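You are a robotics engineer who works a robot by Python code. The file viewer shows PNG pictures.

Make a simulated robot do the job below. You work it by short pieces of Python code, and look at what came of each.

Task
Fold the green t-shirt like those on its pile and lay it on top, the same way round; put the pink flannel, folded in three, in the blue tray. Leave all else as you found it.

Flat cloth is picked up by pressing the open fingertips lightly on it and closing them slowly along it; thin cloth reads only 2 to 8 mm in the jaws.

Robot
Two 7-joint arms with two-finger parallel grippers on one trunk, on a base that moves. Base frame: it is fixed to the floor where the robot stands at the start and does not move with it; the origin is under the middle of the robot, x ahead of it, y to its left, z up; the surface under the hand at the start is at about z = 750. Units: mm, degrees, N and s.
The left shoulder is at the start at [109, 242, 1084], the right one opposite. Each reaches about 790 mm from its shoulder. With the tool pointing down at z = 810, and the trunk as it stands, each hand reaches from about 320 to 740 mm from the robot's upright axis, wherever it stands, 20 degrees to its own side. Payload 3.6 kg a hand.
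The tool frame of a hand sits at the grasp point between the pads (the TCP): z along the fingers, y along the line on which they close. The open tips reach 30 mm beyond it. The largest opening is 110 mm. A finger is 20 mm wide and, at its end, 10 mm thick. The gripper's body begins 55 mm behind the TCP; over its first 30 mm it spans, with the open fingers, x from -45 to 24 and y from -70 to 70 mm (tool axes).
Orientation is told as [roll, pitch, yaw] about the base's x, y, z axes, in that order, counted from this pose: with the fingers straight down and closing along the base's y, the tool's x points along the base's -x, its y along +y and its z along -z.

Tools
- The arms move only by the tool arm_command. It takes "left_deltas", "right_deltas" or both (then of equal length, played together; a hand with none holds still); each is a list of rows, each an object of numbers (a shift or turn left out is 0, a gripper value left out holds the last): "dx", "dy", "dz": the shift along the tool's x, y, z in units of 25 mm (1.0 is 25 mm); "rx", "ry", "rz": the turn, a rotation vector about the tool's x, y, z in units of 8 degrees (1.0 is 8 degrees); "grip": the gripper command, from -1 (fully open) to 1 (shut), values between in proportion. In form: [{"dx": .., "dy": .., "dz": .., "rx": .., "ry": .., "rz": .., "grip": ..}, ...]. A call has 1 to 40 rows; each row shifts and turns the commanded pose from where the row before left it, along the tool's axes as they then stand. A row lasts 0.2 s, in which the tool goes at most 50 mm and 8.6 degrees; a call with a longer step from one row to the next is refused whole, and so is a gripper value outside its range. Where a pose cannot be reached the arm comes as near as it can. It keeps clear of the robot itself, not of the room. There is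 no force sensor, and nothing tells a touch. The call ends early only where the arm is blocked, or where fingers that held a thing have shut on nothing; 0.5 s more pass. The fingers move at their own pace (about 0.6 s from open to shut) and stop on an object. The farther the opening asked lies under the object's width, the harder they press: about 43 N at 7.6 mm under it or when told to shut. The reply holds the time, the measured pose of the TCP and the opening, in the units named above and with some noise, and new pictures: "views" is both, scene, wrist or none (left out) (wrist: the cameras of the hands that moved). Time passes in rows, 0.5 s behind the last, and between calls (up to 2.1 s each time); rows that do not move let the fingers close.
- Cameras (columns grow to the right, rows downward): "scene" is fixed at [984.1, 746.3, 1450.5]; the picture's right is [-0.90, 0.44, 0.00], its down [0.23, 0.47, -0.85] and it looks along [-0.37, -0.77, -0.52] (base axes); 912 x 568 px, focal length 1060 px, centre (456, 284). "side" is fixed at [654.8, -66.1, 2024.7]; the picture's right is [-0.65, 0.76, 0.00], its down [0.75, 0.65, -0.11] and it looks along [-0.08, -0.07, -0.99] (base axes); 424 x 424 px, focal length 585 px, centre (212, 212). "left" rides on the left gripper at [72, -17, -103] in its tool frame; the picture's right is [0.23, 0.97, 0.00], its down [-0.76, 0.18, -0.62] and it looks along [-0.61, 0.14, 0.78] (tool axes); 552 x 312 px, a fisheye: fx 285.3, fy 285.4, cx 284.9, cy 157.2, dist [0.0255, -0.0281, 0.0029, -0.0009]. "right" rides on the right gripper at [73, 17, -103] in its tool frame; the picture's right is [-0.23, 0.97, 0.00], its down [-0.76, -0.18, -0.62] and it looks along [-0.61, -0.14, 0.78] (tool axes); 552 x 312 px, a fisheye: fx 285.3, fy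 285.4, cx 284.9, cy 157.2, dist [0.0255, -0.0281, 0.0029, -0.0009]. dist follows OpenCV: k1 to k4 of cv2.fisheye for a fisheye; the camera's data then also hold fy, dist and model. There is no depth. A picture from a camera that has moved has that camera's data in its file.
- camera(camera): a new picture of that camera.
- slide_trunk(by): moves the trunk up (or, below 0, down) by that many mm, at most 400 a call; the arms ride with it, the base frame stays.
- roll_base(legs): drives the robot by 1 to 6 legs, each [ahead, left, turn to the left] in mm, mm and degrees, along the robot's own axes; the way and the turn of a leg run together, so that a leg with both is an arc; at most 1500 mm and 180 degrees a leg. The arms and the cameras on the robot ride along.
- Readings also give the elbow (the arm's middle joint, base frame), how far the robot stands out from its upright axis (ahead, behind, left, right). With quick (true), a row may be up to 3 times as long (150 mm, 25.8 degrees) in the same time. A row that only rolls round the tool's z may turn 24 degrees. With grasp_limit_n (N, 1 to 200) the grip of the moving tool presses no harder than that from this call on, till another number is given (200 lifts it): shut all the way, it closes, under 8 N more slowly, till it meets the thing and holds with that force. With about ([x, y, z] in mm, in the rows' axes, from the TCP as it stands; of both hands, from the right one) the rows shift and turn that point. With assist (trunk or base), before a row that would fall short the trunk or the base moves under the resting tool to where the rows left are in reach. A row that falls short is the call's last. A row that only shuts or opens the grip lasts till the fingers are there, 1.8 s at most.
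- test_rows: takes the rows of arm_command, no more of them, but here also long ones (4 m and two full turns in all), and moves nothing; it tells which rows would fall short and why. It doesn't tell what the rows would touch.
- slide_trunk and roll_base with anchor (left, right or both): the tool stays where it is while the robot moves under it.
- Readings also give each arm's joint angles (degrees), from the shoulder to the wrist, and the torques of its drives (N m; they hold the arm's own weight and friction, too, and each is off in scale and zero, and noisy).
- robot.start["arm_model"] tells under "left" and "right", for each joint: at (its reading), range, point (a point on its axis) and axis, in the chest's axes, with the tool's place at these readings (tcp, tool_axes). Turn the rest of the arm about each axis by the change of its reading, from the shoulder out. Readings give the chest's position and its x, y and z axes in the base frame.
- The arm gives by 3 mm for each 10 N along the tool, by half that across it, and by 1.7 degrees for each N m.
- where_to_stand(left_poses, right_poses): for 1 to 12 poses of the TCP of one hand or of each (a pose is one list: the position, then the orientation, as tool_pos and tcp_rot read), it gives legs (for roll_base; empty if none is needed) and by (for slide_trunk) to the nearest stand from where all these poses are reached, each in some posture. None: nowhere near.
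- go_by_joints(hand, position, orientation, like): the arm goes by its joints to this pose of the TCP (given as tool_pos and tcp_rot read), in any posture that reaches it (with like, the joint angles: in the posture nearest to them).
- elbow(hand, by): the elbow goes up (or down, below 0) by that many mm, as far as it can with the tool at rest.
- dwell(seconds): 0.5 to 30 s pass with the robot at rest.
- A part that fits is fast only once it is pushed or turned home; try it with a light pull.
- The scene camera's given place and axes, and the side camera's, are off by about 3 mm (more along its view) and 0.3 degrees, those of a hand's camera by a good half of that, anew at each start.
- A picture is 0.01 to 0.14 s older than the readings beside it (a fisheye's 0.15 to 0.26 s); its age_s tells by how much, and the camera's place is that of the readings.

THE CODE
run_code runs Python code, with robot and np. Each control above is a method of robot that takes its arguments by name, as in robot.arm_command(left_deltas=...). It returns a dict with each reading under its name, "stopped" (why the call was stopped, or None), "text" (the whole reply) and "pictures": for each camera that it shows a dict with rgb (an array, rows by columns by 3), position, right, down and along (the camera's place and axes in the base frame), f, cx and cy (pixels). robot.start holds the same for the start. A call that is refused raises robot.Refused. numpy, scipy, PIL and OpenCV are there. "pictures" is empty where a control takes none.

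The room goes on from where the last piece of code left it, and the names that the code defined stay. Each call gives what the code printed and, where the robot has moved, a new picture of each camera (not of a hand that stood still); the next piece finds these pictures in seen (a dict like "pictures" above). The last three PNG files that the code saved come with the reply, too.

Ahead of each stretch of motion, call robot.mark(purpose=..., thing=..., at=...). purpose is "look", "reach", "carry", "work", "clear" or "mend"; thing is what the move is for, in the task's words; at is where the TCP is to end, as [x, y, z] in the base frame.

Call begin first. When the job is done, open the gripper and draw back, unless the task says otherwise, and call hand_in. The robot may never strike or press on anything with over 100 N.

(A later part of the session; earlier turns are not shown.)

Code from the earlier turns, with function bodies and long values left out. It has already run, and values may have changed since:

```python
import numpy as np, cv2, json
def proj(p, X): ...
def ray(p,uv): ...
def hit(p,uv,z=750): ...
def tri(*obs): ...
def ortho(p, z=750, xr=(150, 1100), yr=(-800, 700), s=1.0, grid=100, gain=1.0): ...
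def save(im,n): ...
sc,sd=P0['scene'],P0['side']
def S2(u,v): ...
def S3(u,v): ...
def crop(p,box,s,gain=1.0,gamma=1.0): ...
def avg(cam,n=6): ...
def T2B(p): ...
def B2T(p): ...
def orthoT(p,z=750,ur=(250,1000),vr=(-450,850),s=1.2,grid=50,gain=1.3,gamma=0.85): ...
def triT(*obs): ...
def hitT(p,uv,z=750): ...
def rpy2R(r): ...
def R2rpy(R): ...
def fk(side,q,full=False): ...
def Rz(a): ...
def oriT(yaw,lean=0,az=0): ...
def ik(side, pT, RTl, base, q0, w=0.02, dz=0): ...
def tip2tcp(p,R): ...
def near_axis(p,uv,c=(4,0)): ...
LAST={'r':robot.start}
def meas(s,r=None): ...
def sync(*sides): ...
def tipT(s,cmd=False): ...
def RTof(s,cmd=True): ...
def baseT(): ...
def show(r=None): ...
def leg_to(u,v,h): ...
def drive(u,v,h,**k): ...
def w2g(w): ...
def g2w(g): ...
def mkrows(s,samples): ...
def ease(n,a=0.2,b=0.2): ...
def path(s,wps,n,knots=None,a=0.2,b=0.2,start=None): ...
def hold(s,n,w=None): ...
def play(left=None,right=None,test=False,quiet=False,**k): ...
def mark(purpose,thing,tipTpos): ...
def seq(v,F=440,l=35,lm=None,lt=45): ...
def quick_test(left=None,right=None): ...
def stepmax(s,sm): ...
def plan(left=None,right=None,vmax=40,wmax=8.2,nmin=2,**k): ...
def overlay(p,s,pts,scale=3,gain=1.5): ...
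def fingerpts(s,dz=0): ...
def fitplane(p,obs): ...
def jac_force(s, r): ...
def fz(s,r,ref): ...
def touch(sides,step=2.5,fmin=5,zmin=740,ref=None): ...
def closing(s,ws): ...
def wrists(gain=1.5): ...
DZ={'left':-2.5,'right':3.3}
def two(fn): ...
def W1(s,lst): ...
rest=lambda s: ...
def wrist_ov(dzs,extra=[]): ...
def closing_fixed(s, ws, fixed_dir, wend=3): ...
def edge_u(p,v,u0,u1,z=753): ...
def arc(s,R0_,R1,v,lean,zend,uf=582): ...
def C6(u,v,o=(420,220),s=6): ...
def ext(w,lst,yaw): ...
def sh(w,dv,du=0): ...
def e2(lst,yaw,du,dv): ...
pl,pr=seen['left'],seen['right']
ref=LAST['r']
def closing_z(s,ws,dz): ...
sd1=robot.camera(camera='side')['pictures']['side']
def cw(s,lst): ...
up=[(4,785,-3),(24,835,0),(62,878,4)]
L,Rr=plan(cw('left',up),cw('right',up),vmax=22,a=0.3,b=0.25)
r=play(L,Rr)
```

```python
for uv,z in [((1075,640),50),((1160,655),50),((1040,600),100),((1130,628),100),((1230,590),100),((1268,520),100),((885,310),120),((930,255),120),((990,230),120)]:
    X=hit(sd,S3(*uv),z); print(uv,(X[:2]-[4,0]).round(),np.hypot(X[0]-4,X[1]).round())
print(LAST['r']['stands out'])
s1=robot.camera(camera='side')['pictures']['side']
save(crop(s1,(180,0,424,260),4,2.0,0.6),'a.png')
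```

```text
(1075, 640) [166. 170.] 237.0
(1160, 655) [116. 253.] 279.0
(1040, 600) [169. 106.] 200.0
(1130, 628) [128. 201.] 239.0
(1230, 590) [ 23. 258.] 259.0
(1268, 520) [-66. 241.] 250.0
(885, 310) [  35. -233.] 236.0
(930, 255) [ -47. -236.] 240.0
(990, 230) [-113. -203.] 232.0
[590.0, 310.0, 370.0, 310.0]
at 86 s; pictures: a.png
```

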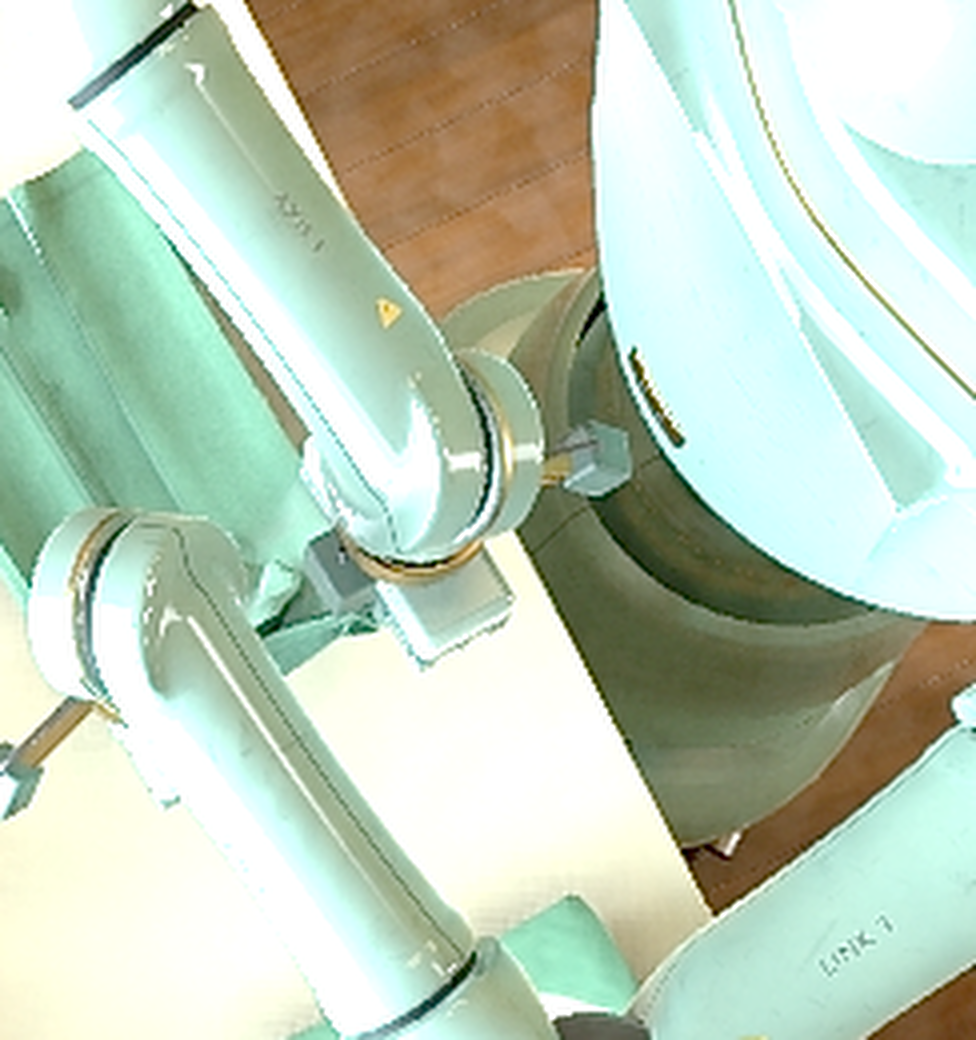

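```python
drive(55,-232,0.3)
sd1=robot.camera(camera='side')['pictures']['side']
save(orthoT(sd1,z=754,vr=(-400,250),ur=(300,700),s=2),'c.png'); save(wrists(1.3),'b.png')
```

```text
t 87.7 stopped None base (np.float64(52.2), np.float64(-230.9), np.float64(0.1)) chest [45.0, -265.5, 1088.2]
  left tip [ 544.5 -171.7  875.8] cmd [ 544.5 -171.7  875.8] rpyT [  -4.2   -0.2 -177.1] open 6.6 q [  92   17  -73  100  134 -140  -44] tau [17.42, -0.18, 5.86, 2.18, -0.22, -0.1, -0.02]
  right tip [ 415.1 -180.5  881.1] cmd [ 415.1 -180.5  881.1] rpyT [ 3.9 -0.2  3. ] open 4.0 q [ 127    5 -105  116  -97   77  -99] tau [10.04, 1.85, 7.59, -0.99, -0.02, -0.04, 0.03]
at 88 s; pictures: scene, right, left, side, c.png, b.png
```

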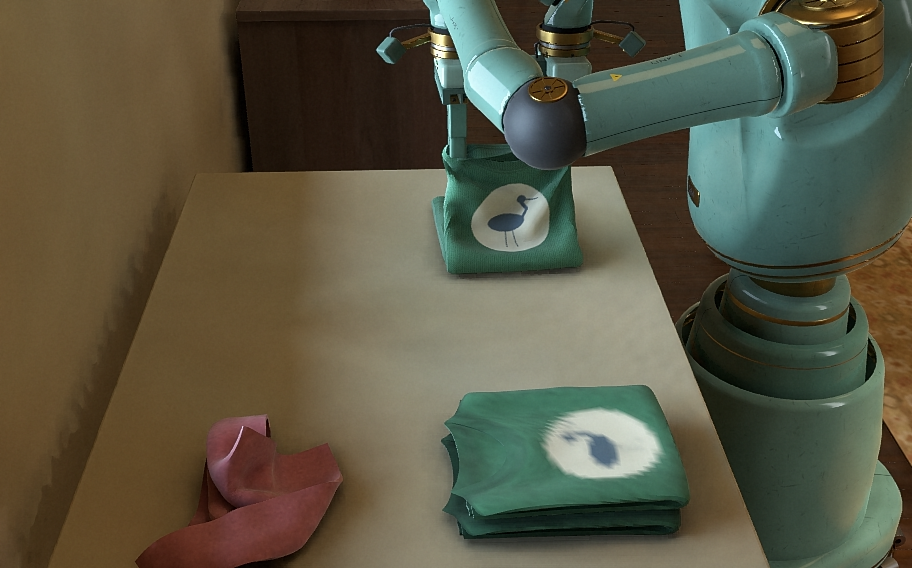

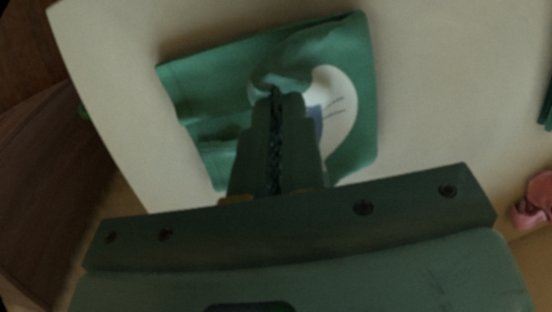

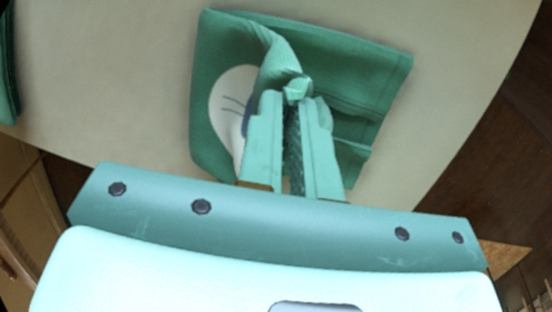

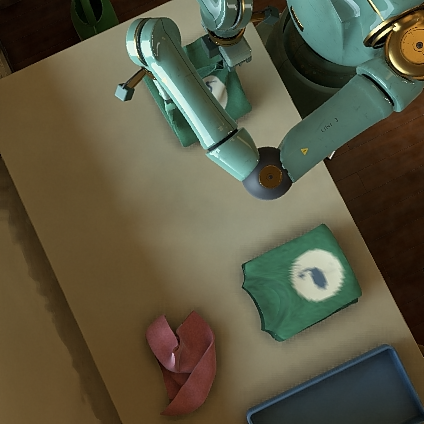

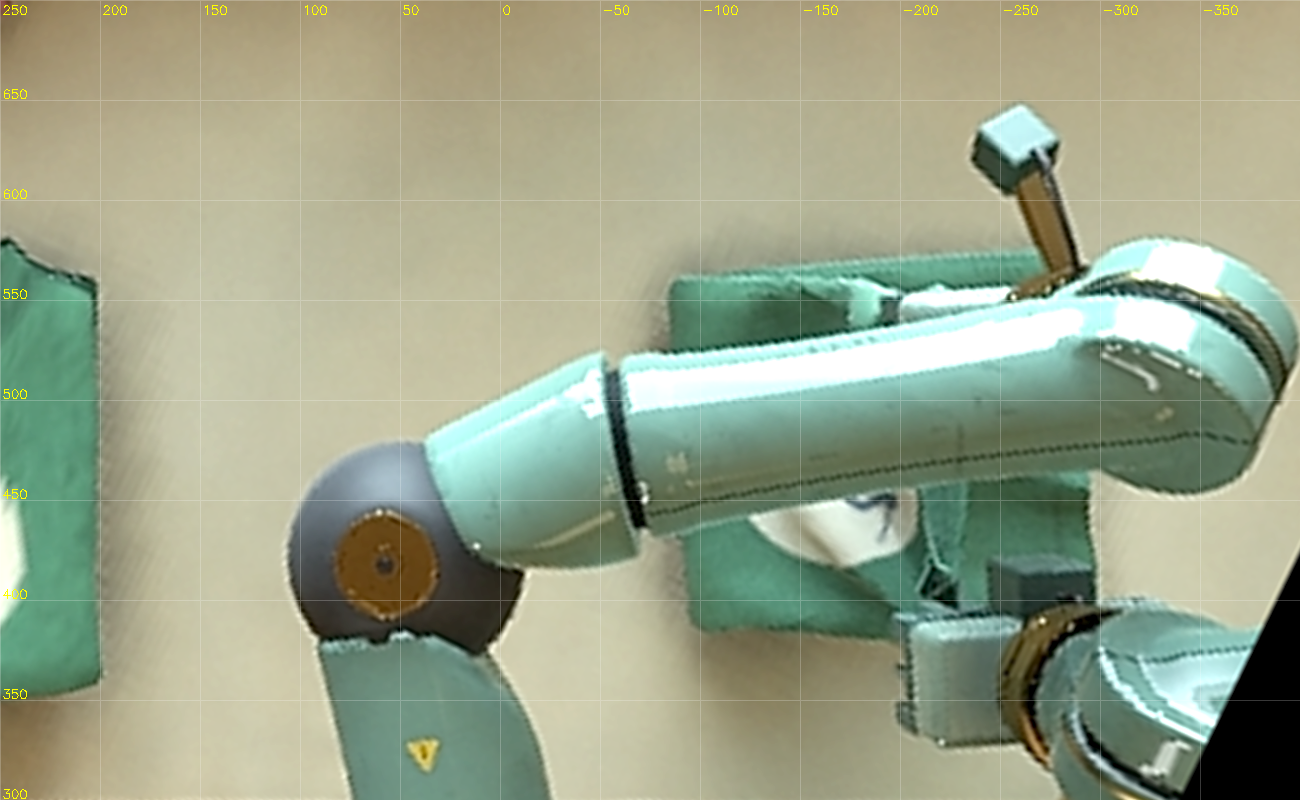

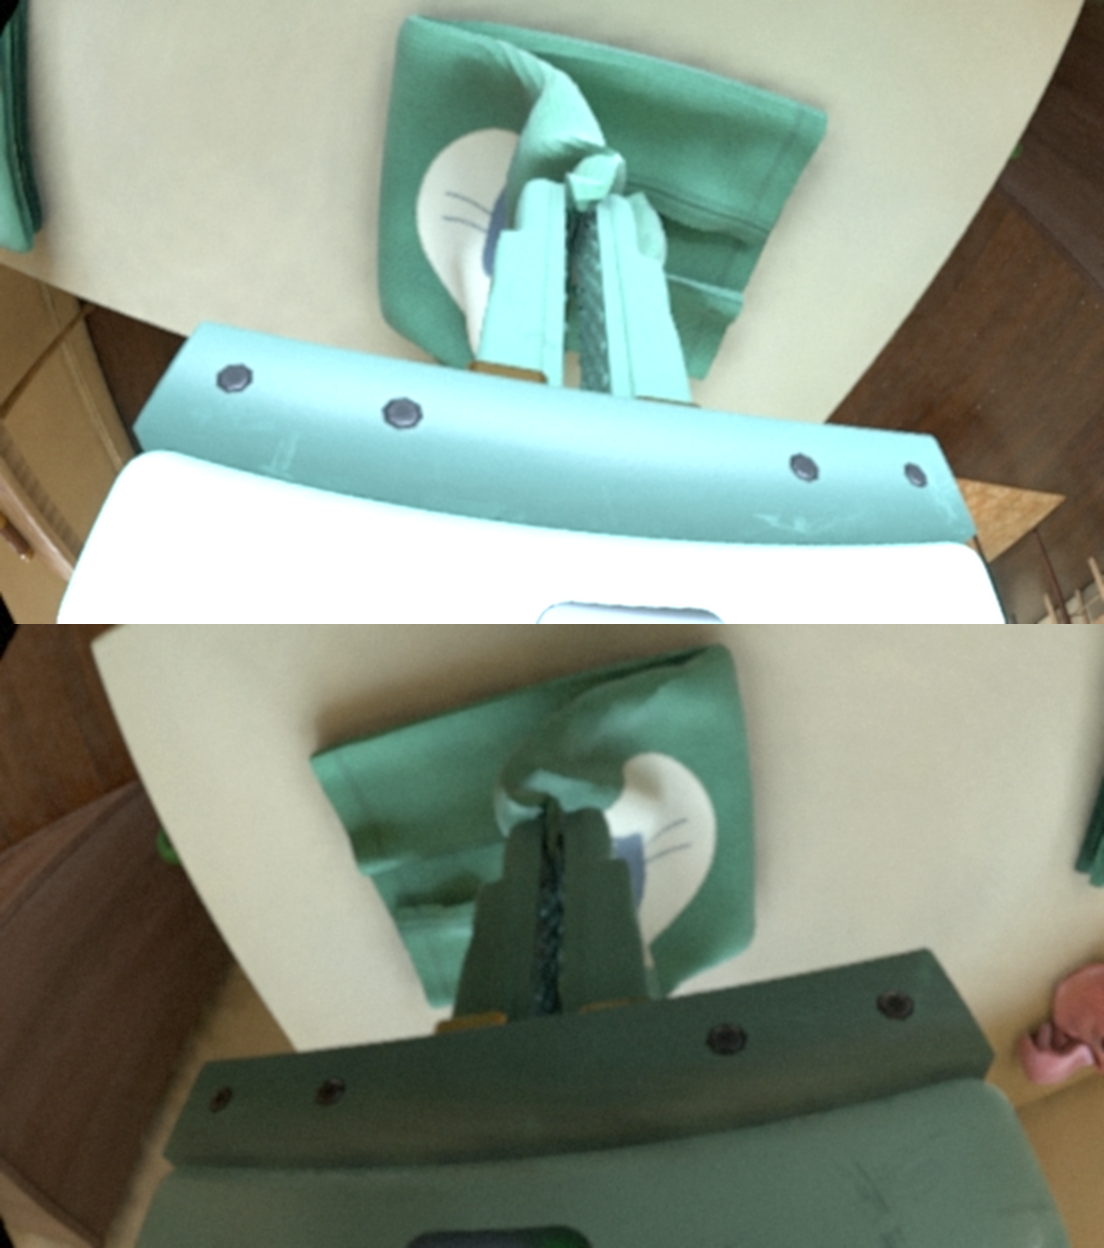

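```python
pl,pr=seen['left'],seen['right']
print('hem far',hitT(pl,S2(826,113),752),'fold far',hitT(pl,S2(410,15),756),'hem near',hitT(pr,S2(311,757-624),756),'fold near',hitT(pr,S2(728,645-624),760))
dn=[(312,848,14),(345,800,24),(357,768,29)]
L,Rr=plan(cw('left',dn),cw('right',dn),vmax=20,a=0.25,b=0.4)
t=quick_test(L,Rr); print(t)
if t.startswith('every'):
    r=play(L,Rr)
    sd1=robot.camera(camera='side')['pictures']['side']; s1=robot.camera(camera='scene')['pictures']['scene']
    save(crop(s1,(400,130,640,300),5,1.2,0.8),'a.png'); save(wrists(1.3),'b.png')
    save(orthoT(sd1,z=758,vr=(-400,100),ur=(300,700),s=2),'c.png')
```

```text
hem far [ 576.1 -279.6  752. ] fold far [561.4 -83.  756. ] hem near [ 405.7 -298.4  756. ] fold near [393.3 -96.1 760. ]
every row is in reach
t 90.9 stopped None base (np.float64(52.2), np.float64(-230.9), np.float64(0.1)) chest [44.5, -265.3, 1089.0]
  left tip [ 551.5 -257.9  765.7] cmd [ 551.6 -258.   765.5] rpyT [ -28.9    0.  -176.9] open 6.3 q [  89  -17  -94   54  125 -142  -50] tau [17.06, -2.18, 3.62, 2.49, -0.38, -0.16, 0.0]
  right tip [ 421.7 -266.9  771.5] cmd [ 421.6 -267.   771.3] rpyT [28.8 -0.1  3. ] open 4.0 q [ 106   38 -119  131 -122   46  -97] tau [9.64, -0.7, 6.57, 1.6, 0.01, -0.17, 0.07]
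at 91 s; pictures: scene, right, left, side, a.png, b.png, c.png
```

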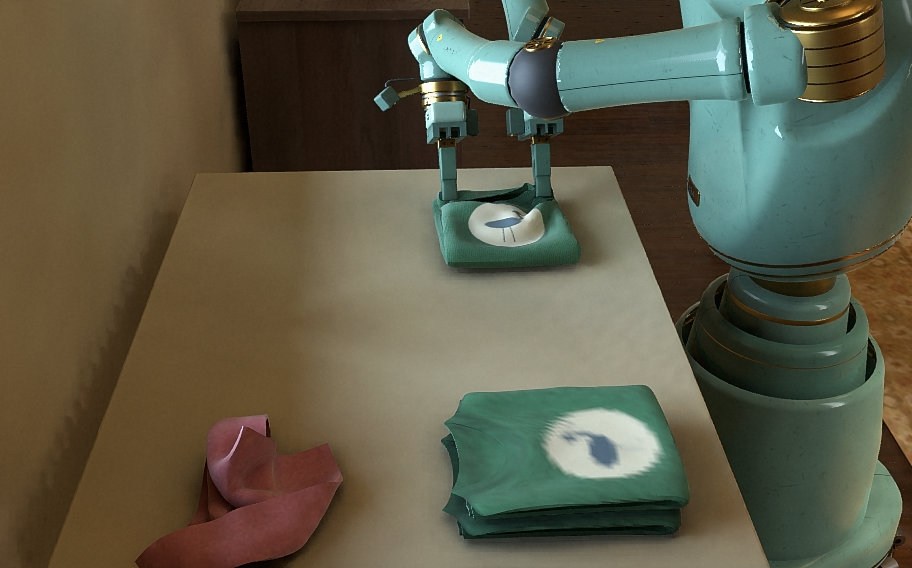

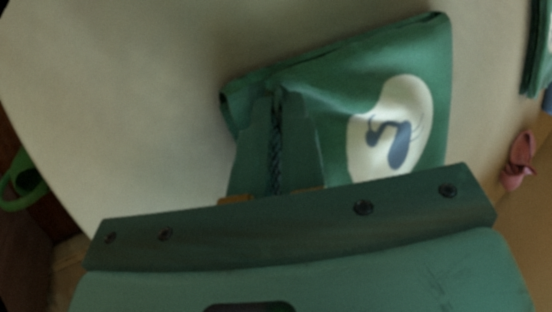

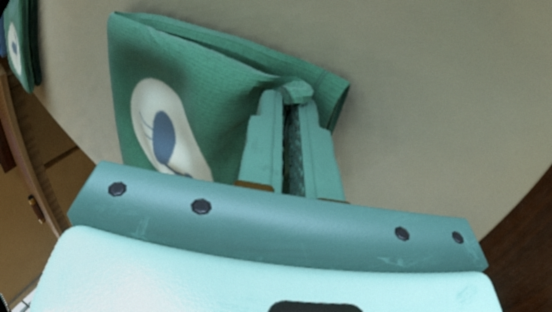

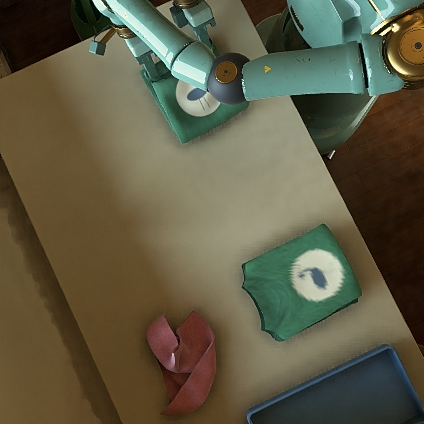

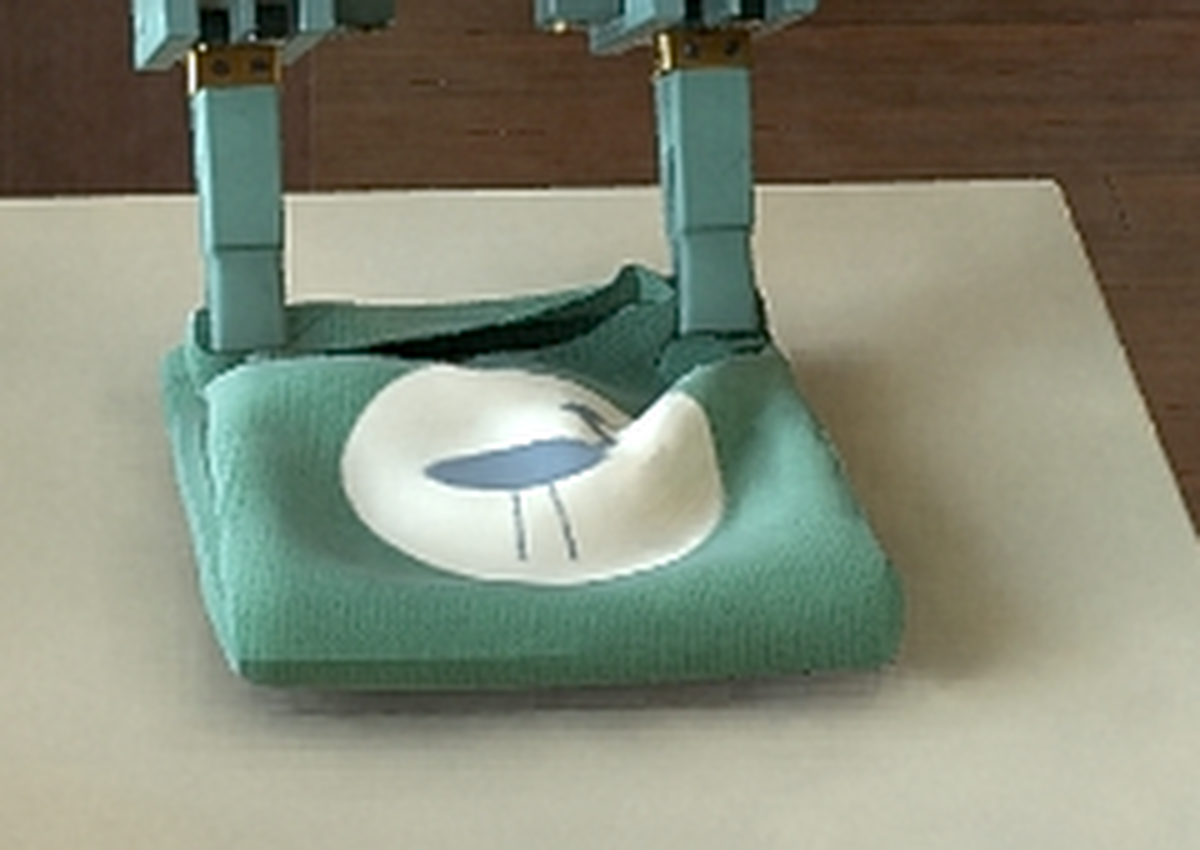

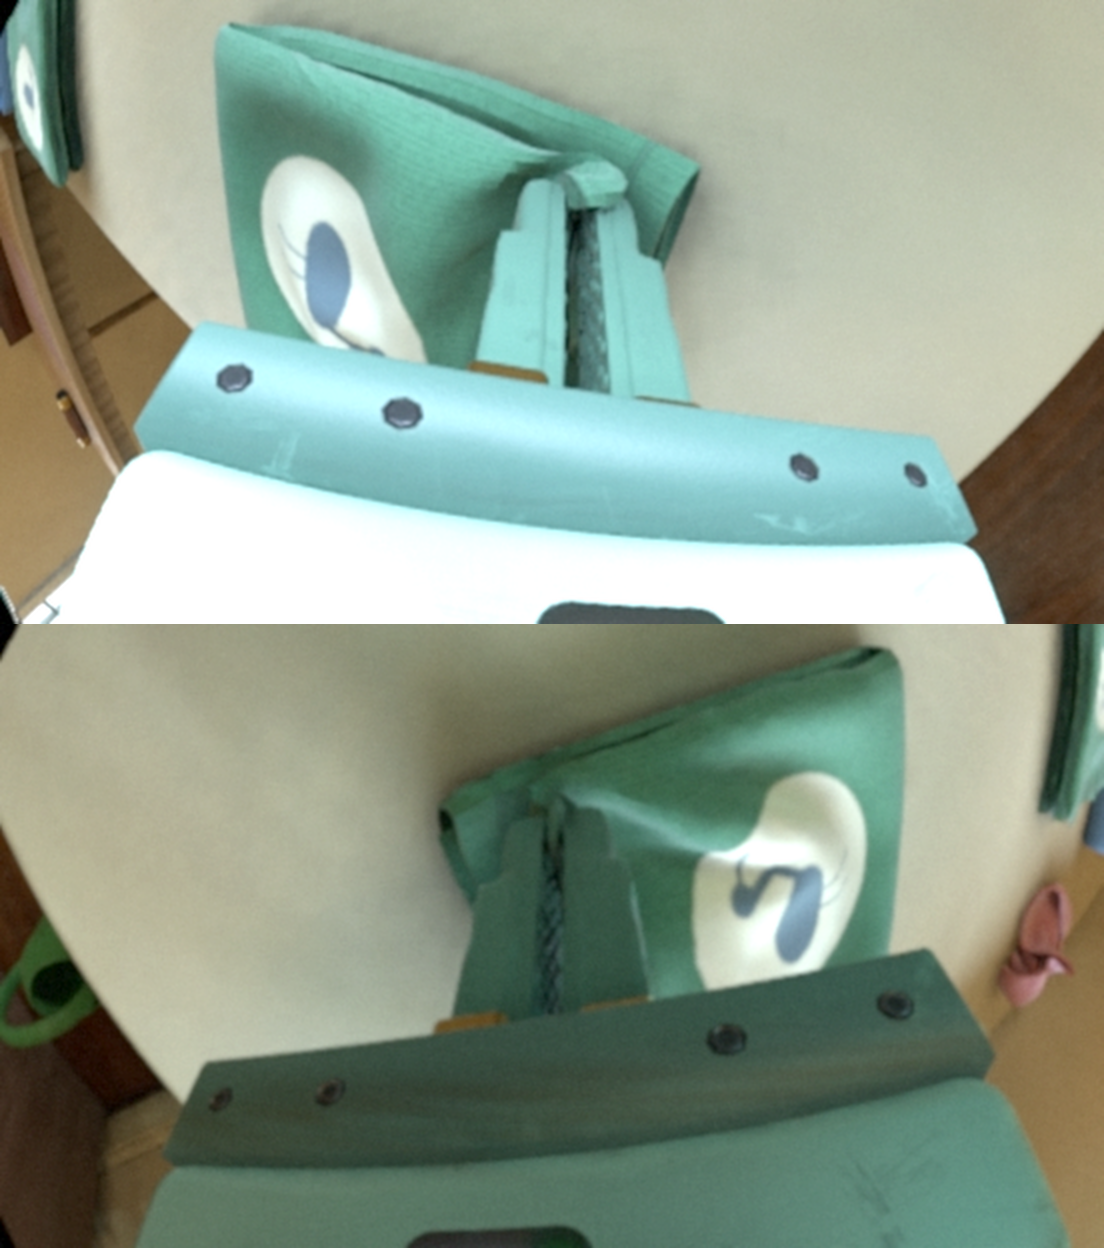

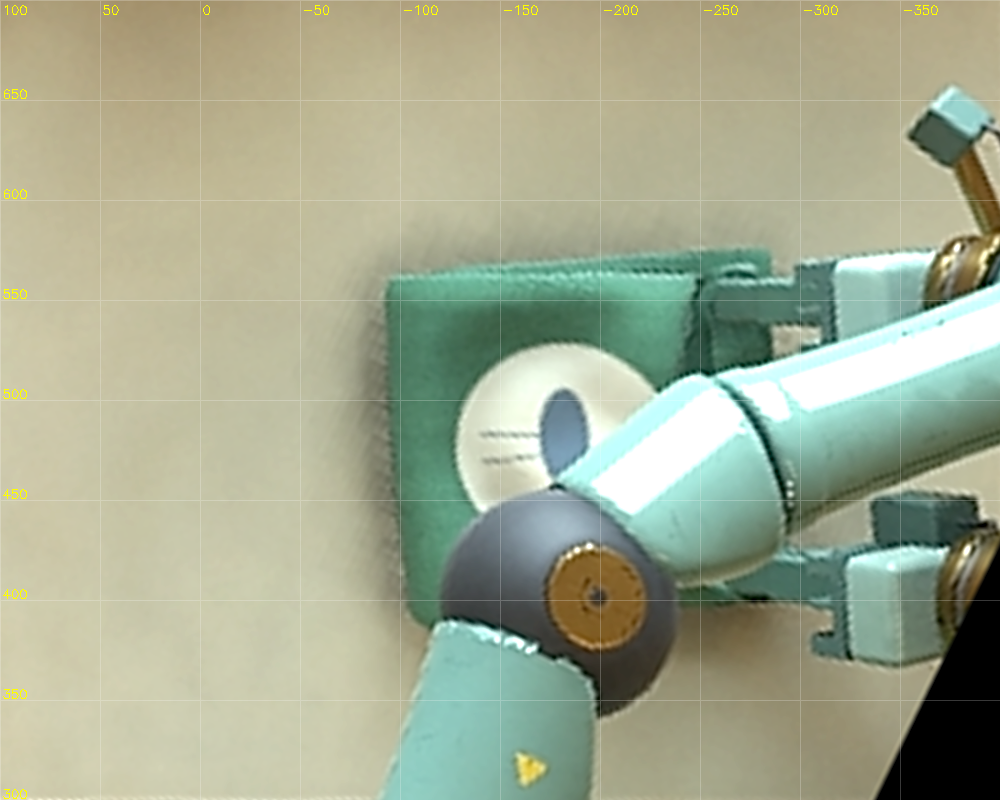

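```python
r=play(closing('left',[15,24]),closing('right',[15,24]),quiet=True)
st_=[(378,765,16),(400,762,4),(420,762,0)]
L,Rr=plan(cw('left',st_),cw('right',st_),vmax=13,a=0.2,b=0.2)
print(quick_test(L,Rr))
r=play(L,Rr)
s1=robot.camera(camera='scene')['pictures']['scene']
save(crop(s1,(400,130,640,300),5,1.2,0.8),'a.png'); save(wrists(1.3),'b.png')
```

```text
every row is in reach
t 103.6 stopped None base (np.float64(52.2), np.float64(-230.9), np.float64(0.1)) chest [44.9, -265.5, 1088.2]
  left tip [ 554.9 -320.3  759.1] cmd [ 555.1 -321.   759.5] rpyT [ 0.00e+00  1.00e-01 -1.77e+02] open 24.4 q [  79   -8  -75   70  100 -120  -64] tau [17.47, -3.71, 4.66, 4.61, -0.14, -0.02, -0.03]
  right tip [ 424.3 -330.3  765.6] cmd [ 425.1 -330.   765.3] rpyT [-0.1  0.   2.9] open 23.8 q [ 118   25 -125  130 -119   70  -98] tau [10.01, -0.57, 6.39, 0.25, -0.06, 0.04, 0.04]
at 104 s; pictures: scene, right, left, side, a.png, b.png
```

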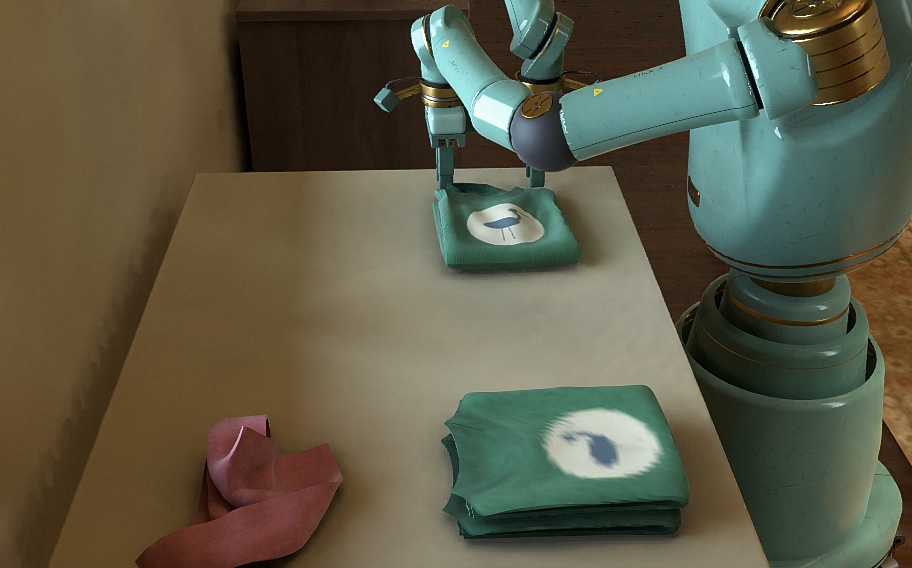

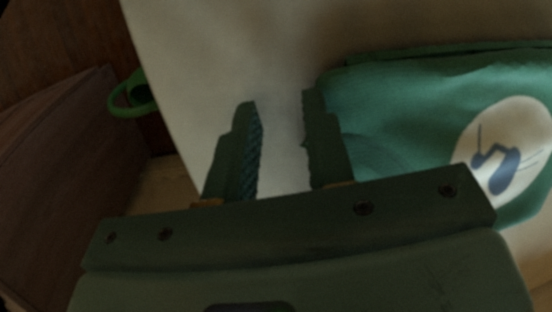

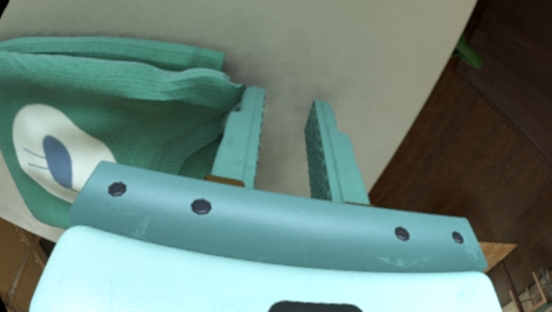

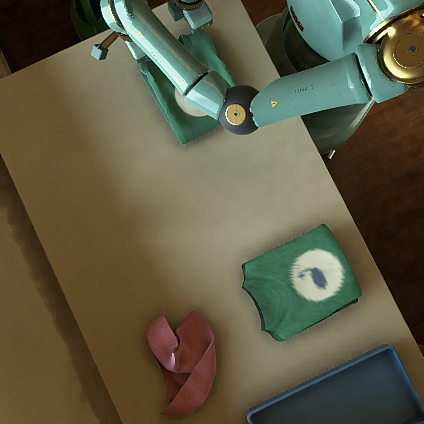

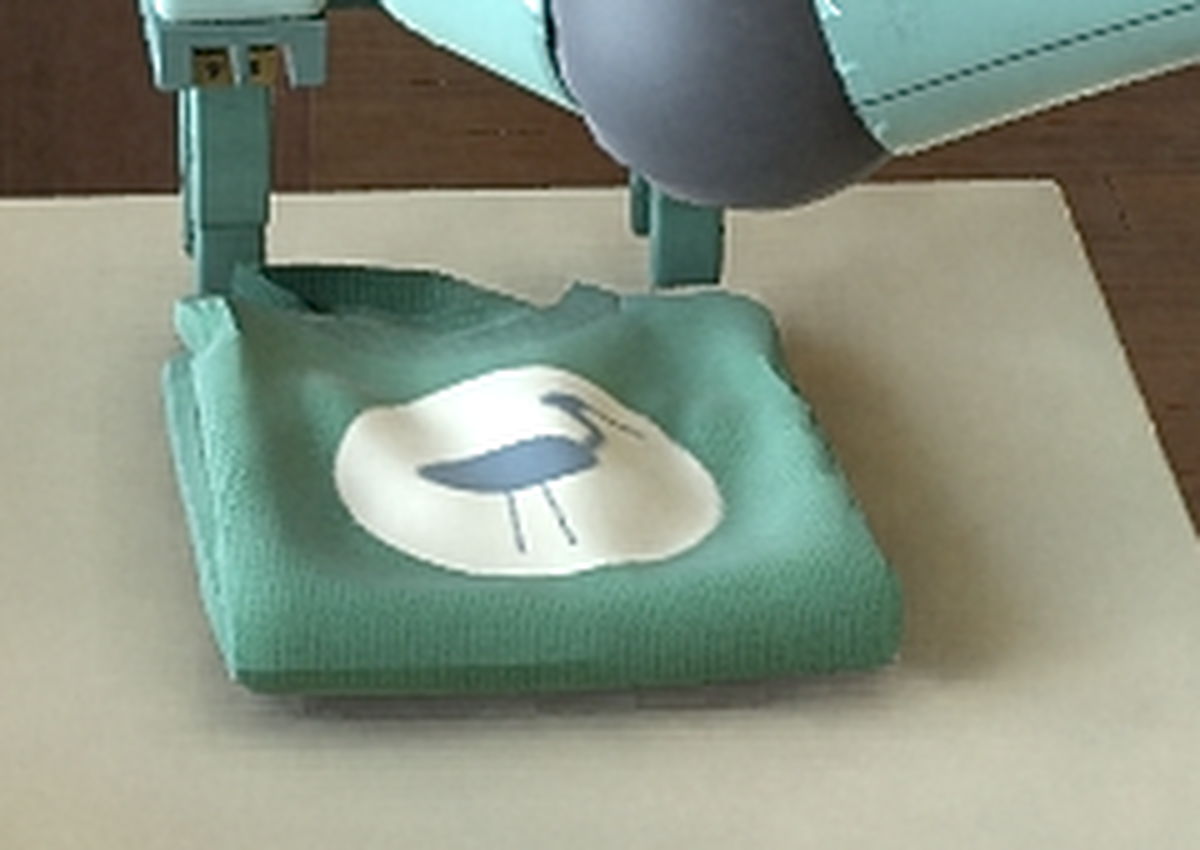

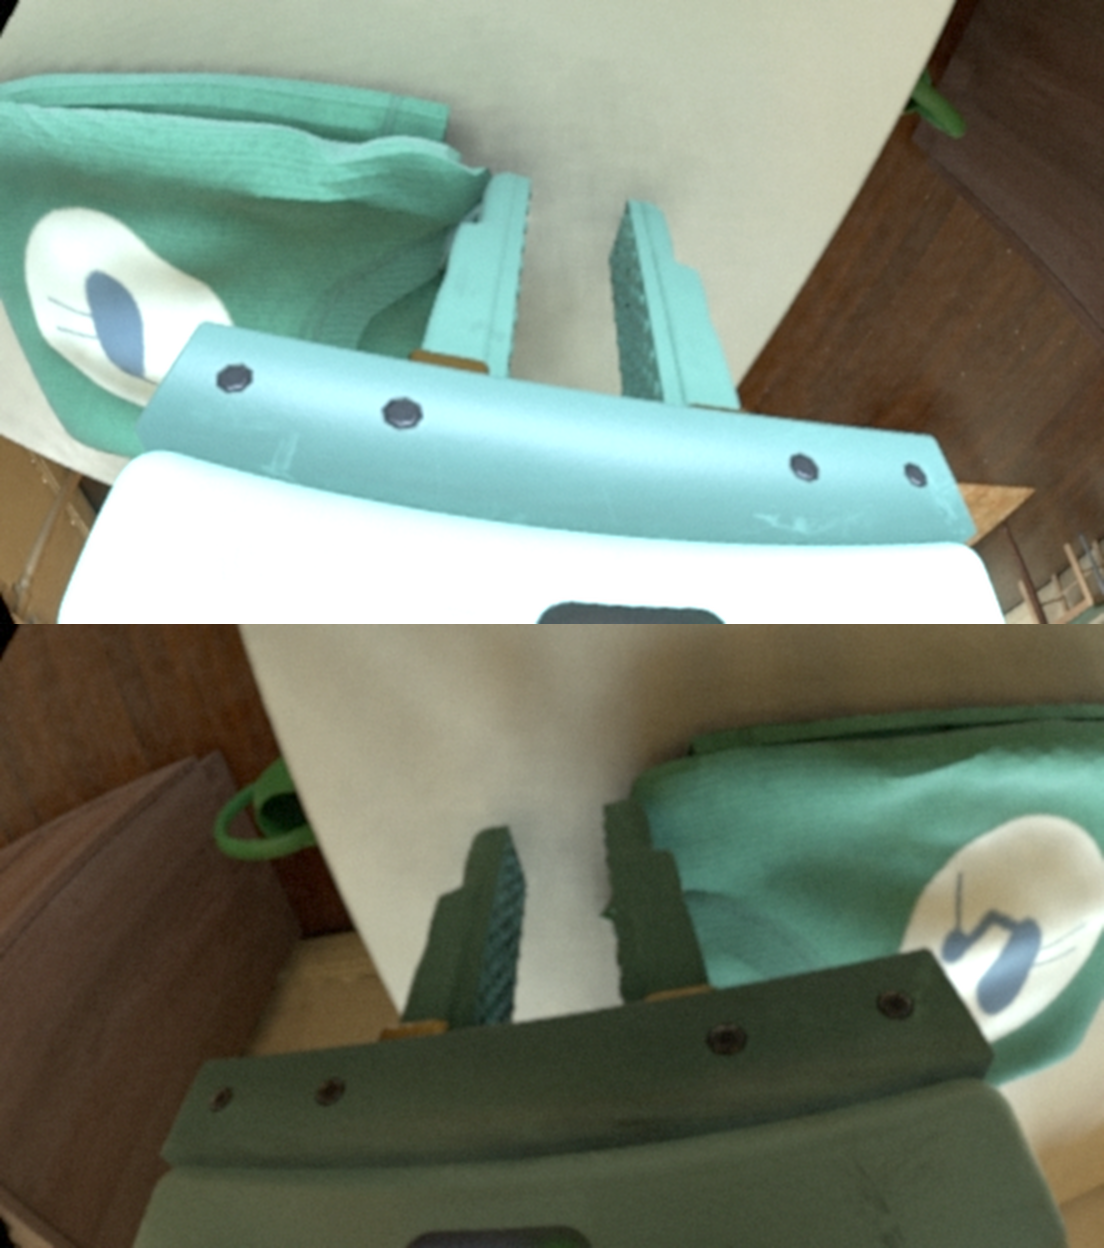

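```python
from scipy.spatial import cKDTree
def handpts(s):
    P=[]
    g=np.mgrid[-45:25:6.9,-70:71:7,-110:-54:7].reshape(3,-1).T; P.append(g)
    a=np.linspace(0,2*np.pi,24)
    for z in range(-215,-105,10): P.append(np.stack([44*np.cos(a),44*np.sin(a),np.full_like(a,z)],1))
    P.append(np.mgrid[55:96:10,-20:21:10,-125:-84:10].reshape(3,-1).T+[0,-17 if s=='left' else 17,0])
    return np.vstack(P)
HP={s:handpts(s) for s in ('left','right')}
def gap(L,Rr):
    out=[]
    for (pl_,Rl,_),(pr_,Rr_,_) in zip(L,Rr):
        a=HP['left']@Rl.T+tip2tcp(pl_,Rl); b=HP['right']@Rr_.T+tip2tcp(pr_,Rr_)
        out.append(round(cKDTree(a).query(b)[0].min()))
    return out
Lw=[((575,-315,790),oriT(-165,4,183),None),((590,-255,812),oriT(-125,9,183),34),((556,-206,790),oriT(-87,9,183),38)]
Rw=[((410,-325,795),oriT(-9,3,3),None),((395,-262,815),oriT(-49,8,3),34),((412,-214,795),oriT(-87,9,3),38)]
L,Rr=plan(Lw,Rw,vmax=25,knots=[0,1,2.6,4.2],a=0.15,b=0.2)
print(len(L),gap(L,Rr))
G=[((543,-206,757),oriT(-87,19,183),None)],[((425,-214,760),oriT(-87,19,3),None)]
print(gap(*G))
print(quick_test(L+G[0],Rr+G[1]))
```

```text
15 [43, 49, 55, 59, 56, 55, 55, 57, 58, 55, 51, 45, 40, 36, 35]
[45]
every row is in reach
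at 104 s; pictures: scene, side
```

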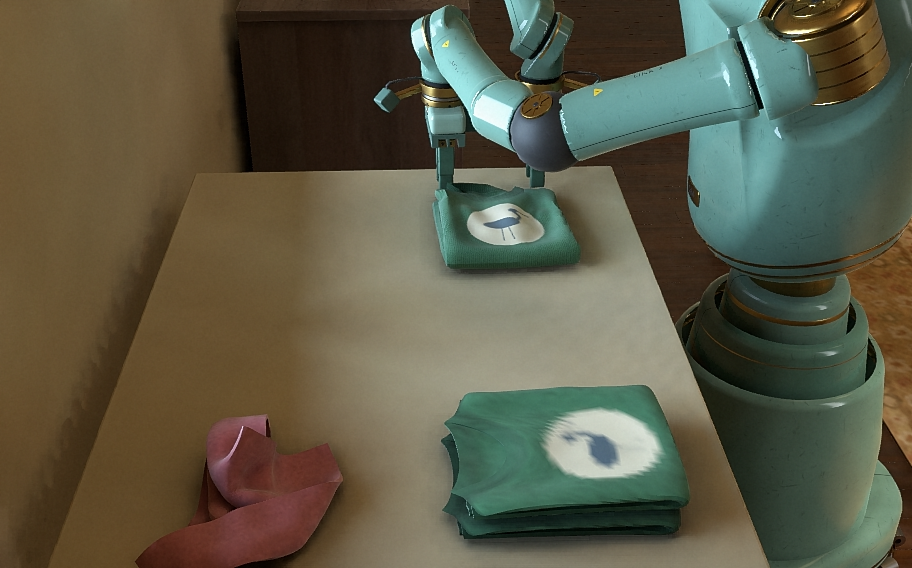

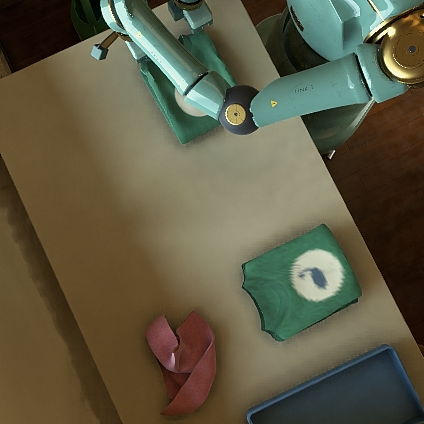

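```python
mark('reach','green t-shirt',(556,-206,755))
Lw[0]=((572,-324,792),oriT(-166,4,183),None); Rw[0]=((412,-333,797),oriT(-8,3,3),None)
L,Rr=plan(Lw,Rw,vmax=25,knots=[0,1,2.6,4.2],a=0.15,b=0.2)
print(min(gap(L,Rr)),quick_test(L,Rr))
r=play(L,Rr)
save(wrist_ov({'left':-38,'right':-38}),'a.png')
sd1=robot.camera(camera='side')['pictures']['side']; s1=robot.camera(camera='scene')['pictures']['scene']
save(np.hstack([orthoT(sd1,z=760,vr=(-350,-50),ur=(340,640),s=2.5),orthoT(s1,z=760,vr=(-350,-50),ur=(340,640),s=2.5)]),'c.png')
```

```text
35 every row is in reach
t 107.4 stopped None base (np.float64(52.2), np.float64(-230.9), np.float64(0.1)) chest [44.4, -265.2, 1089.3]
  left tip [ 556.  -205.2  790.3] cmd [ 556. -206.  790.] rpyT [ -8.8  -0.1 -86.9] open 37.6 q [  91   13  -85   84  122 -113   21] tau [17.74, -1.3, 6.27, 2.57, 0.09, 0.12, -0.06]
  right tip [ 411.5 -214.1  795.2] cmd [ 412. -214.  795.] rpyT [  8.8   0.  -87. ] open 38.0 q [ 106    7 -106  123 -134   95   -3] tau [10.26, -0.62, 7.72, 0.47, -0.13, 0.08, 0.0]
at 107 s; pictures: scene, right, left, side, a.png, c.png
```

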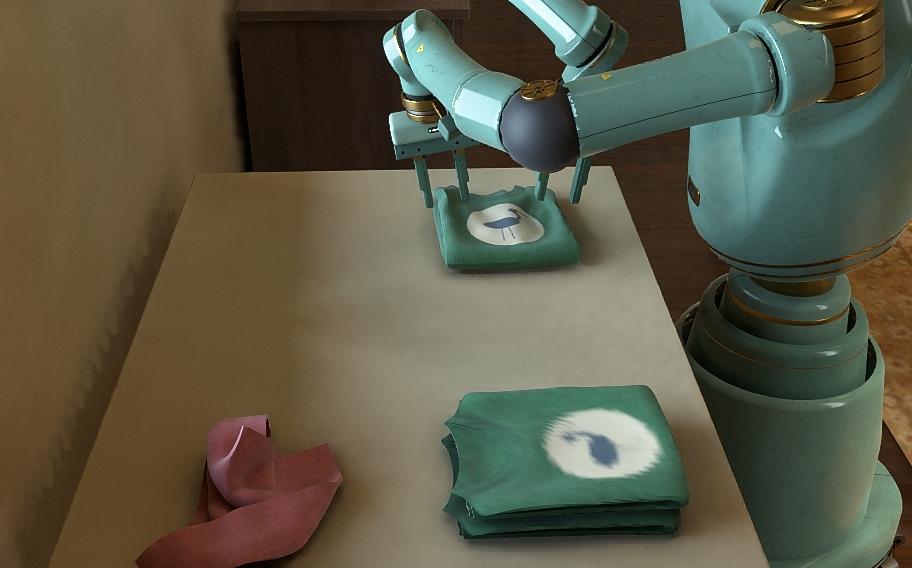

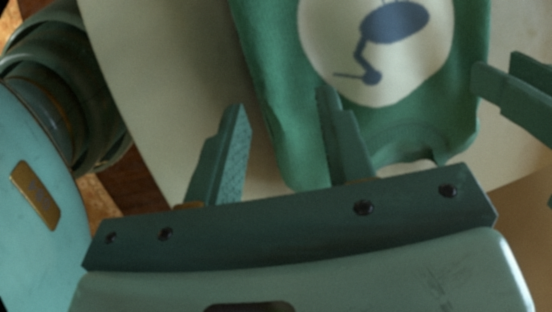

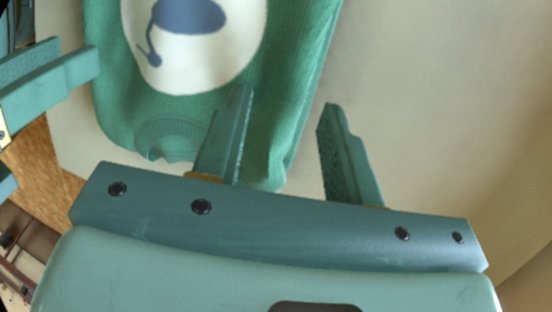

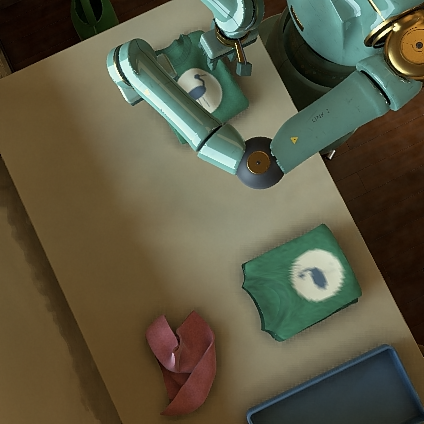

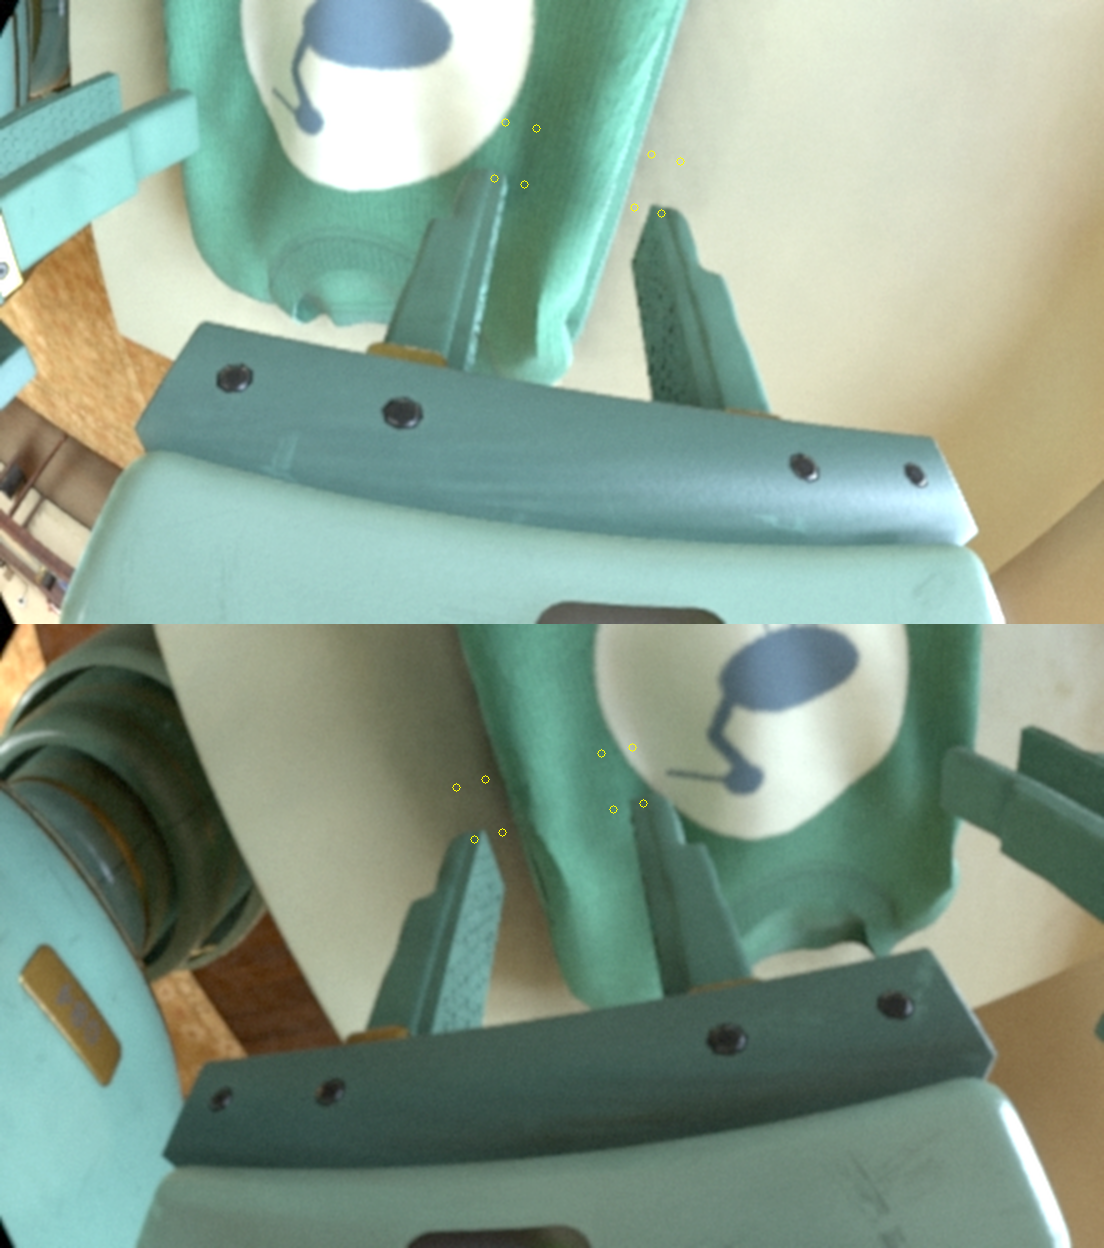

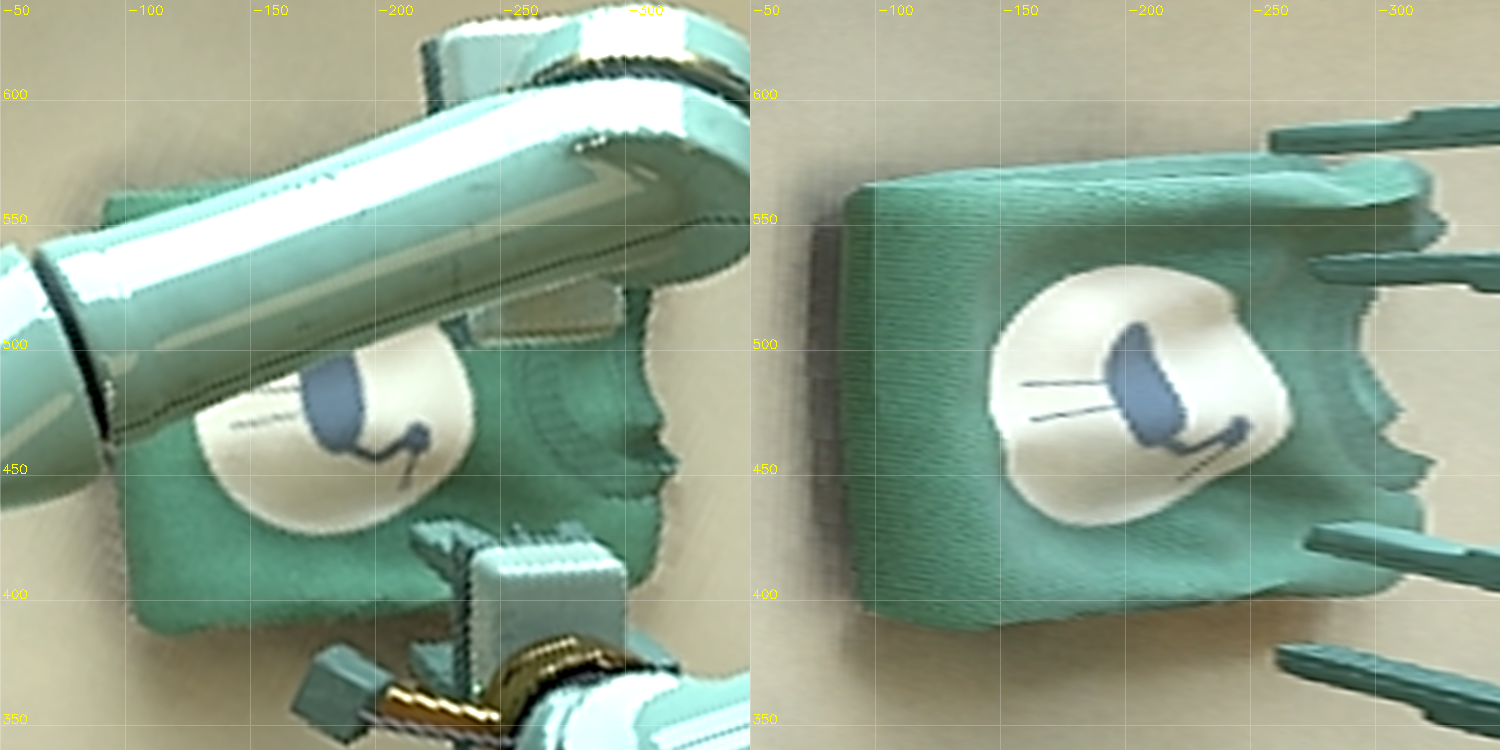

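```python
ref=LAST['r']
L=path('left',[((556,-204,749),oriT(-87,9,183),None)],7,a=0.2,b=0.6)
Rr=path('right',[((413,-212,754.5),oriT(-87,9,3),None)],7,a=0.2,b=0.6)
r=play(L,Rr); print([fz(s,r,ref) for s in ('left','right')])
s1=robot.camera(camera='scene')['pictures']['scene']
save(crop(s1,(400,130,640,300),5,1.2,0.8),'a.png'); save(wrists(1.3),'b.png')
```

```text
t 109.1 stopped None base (np.float64(52.2), np.float64(-230.9), np.float64(0.1)) chest [43.7, -264.7, 1089.4]
  left tip [ 556.1 -204.2  752.1] cmd [ 556. -204.  749.] rpyT [ -9.1  -0.2 -87. ] open 37.6 q [  86   12  -86   81  117 -110   17] tau [14.92, -0.56, 3.44, 2.04, -0.35, -0.04, -0.1]
  right tip [ 412.5 -212.2  756.4] cmd [ 413.  -212.   754.5] rpyT [  9.   -0.1 -86.9] open 38.0 q [ 102    6 -111  120 -138   92   -1] tau [8.81, -0.09, 5.8, 0.96, -0.04, -0.1, 0.04]
[8.020932230162845, 6.296633796492411]
at 111 s; pictures: scene, right, left, side, a.png, b.png
```

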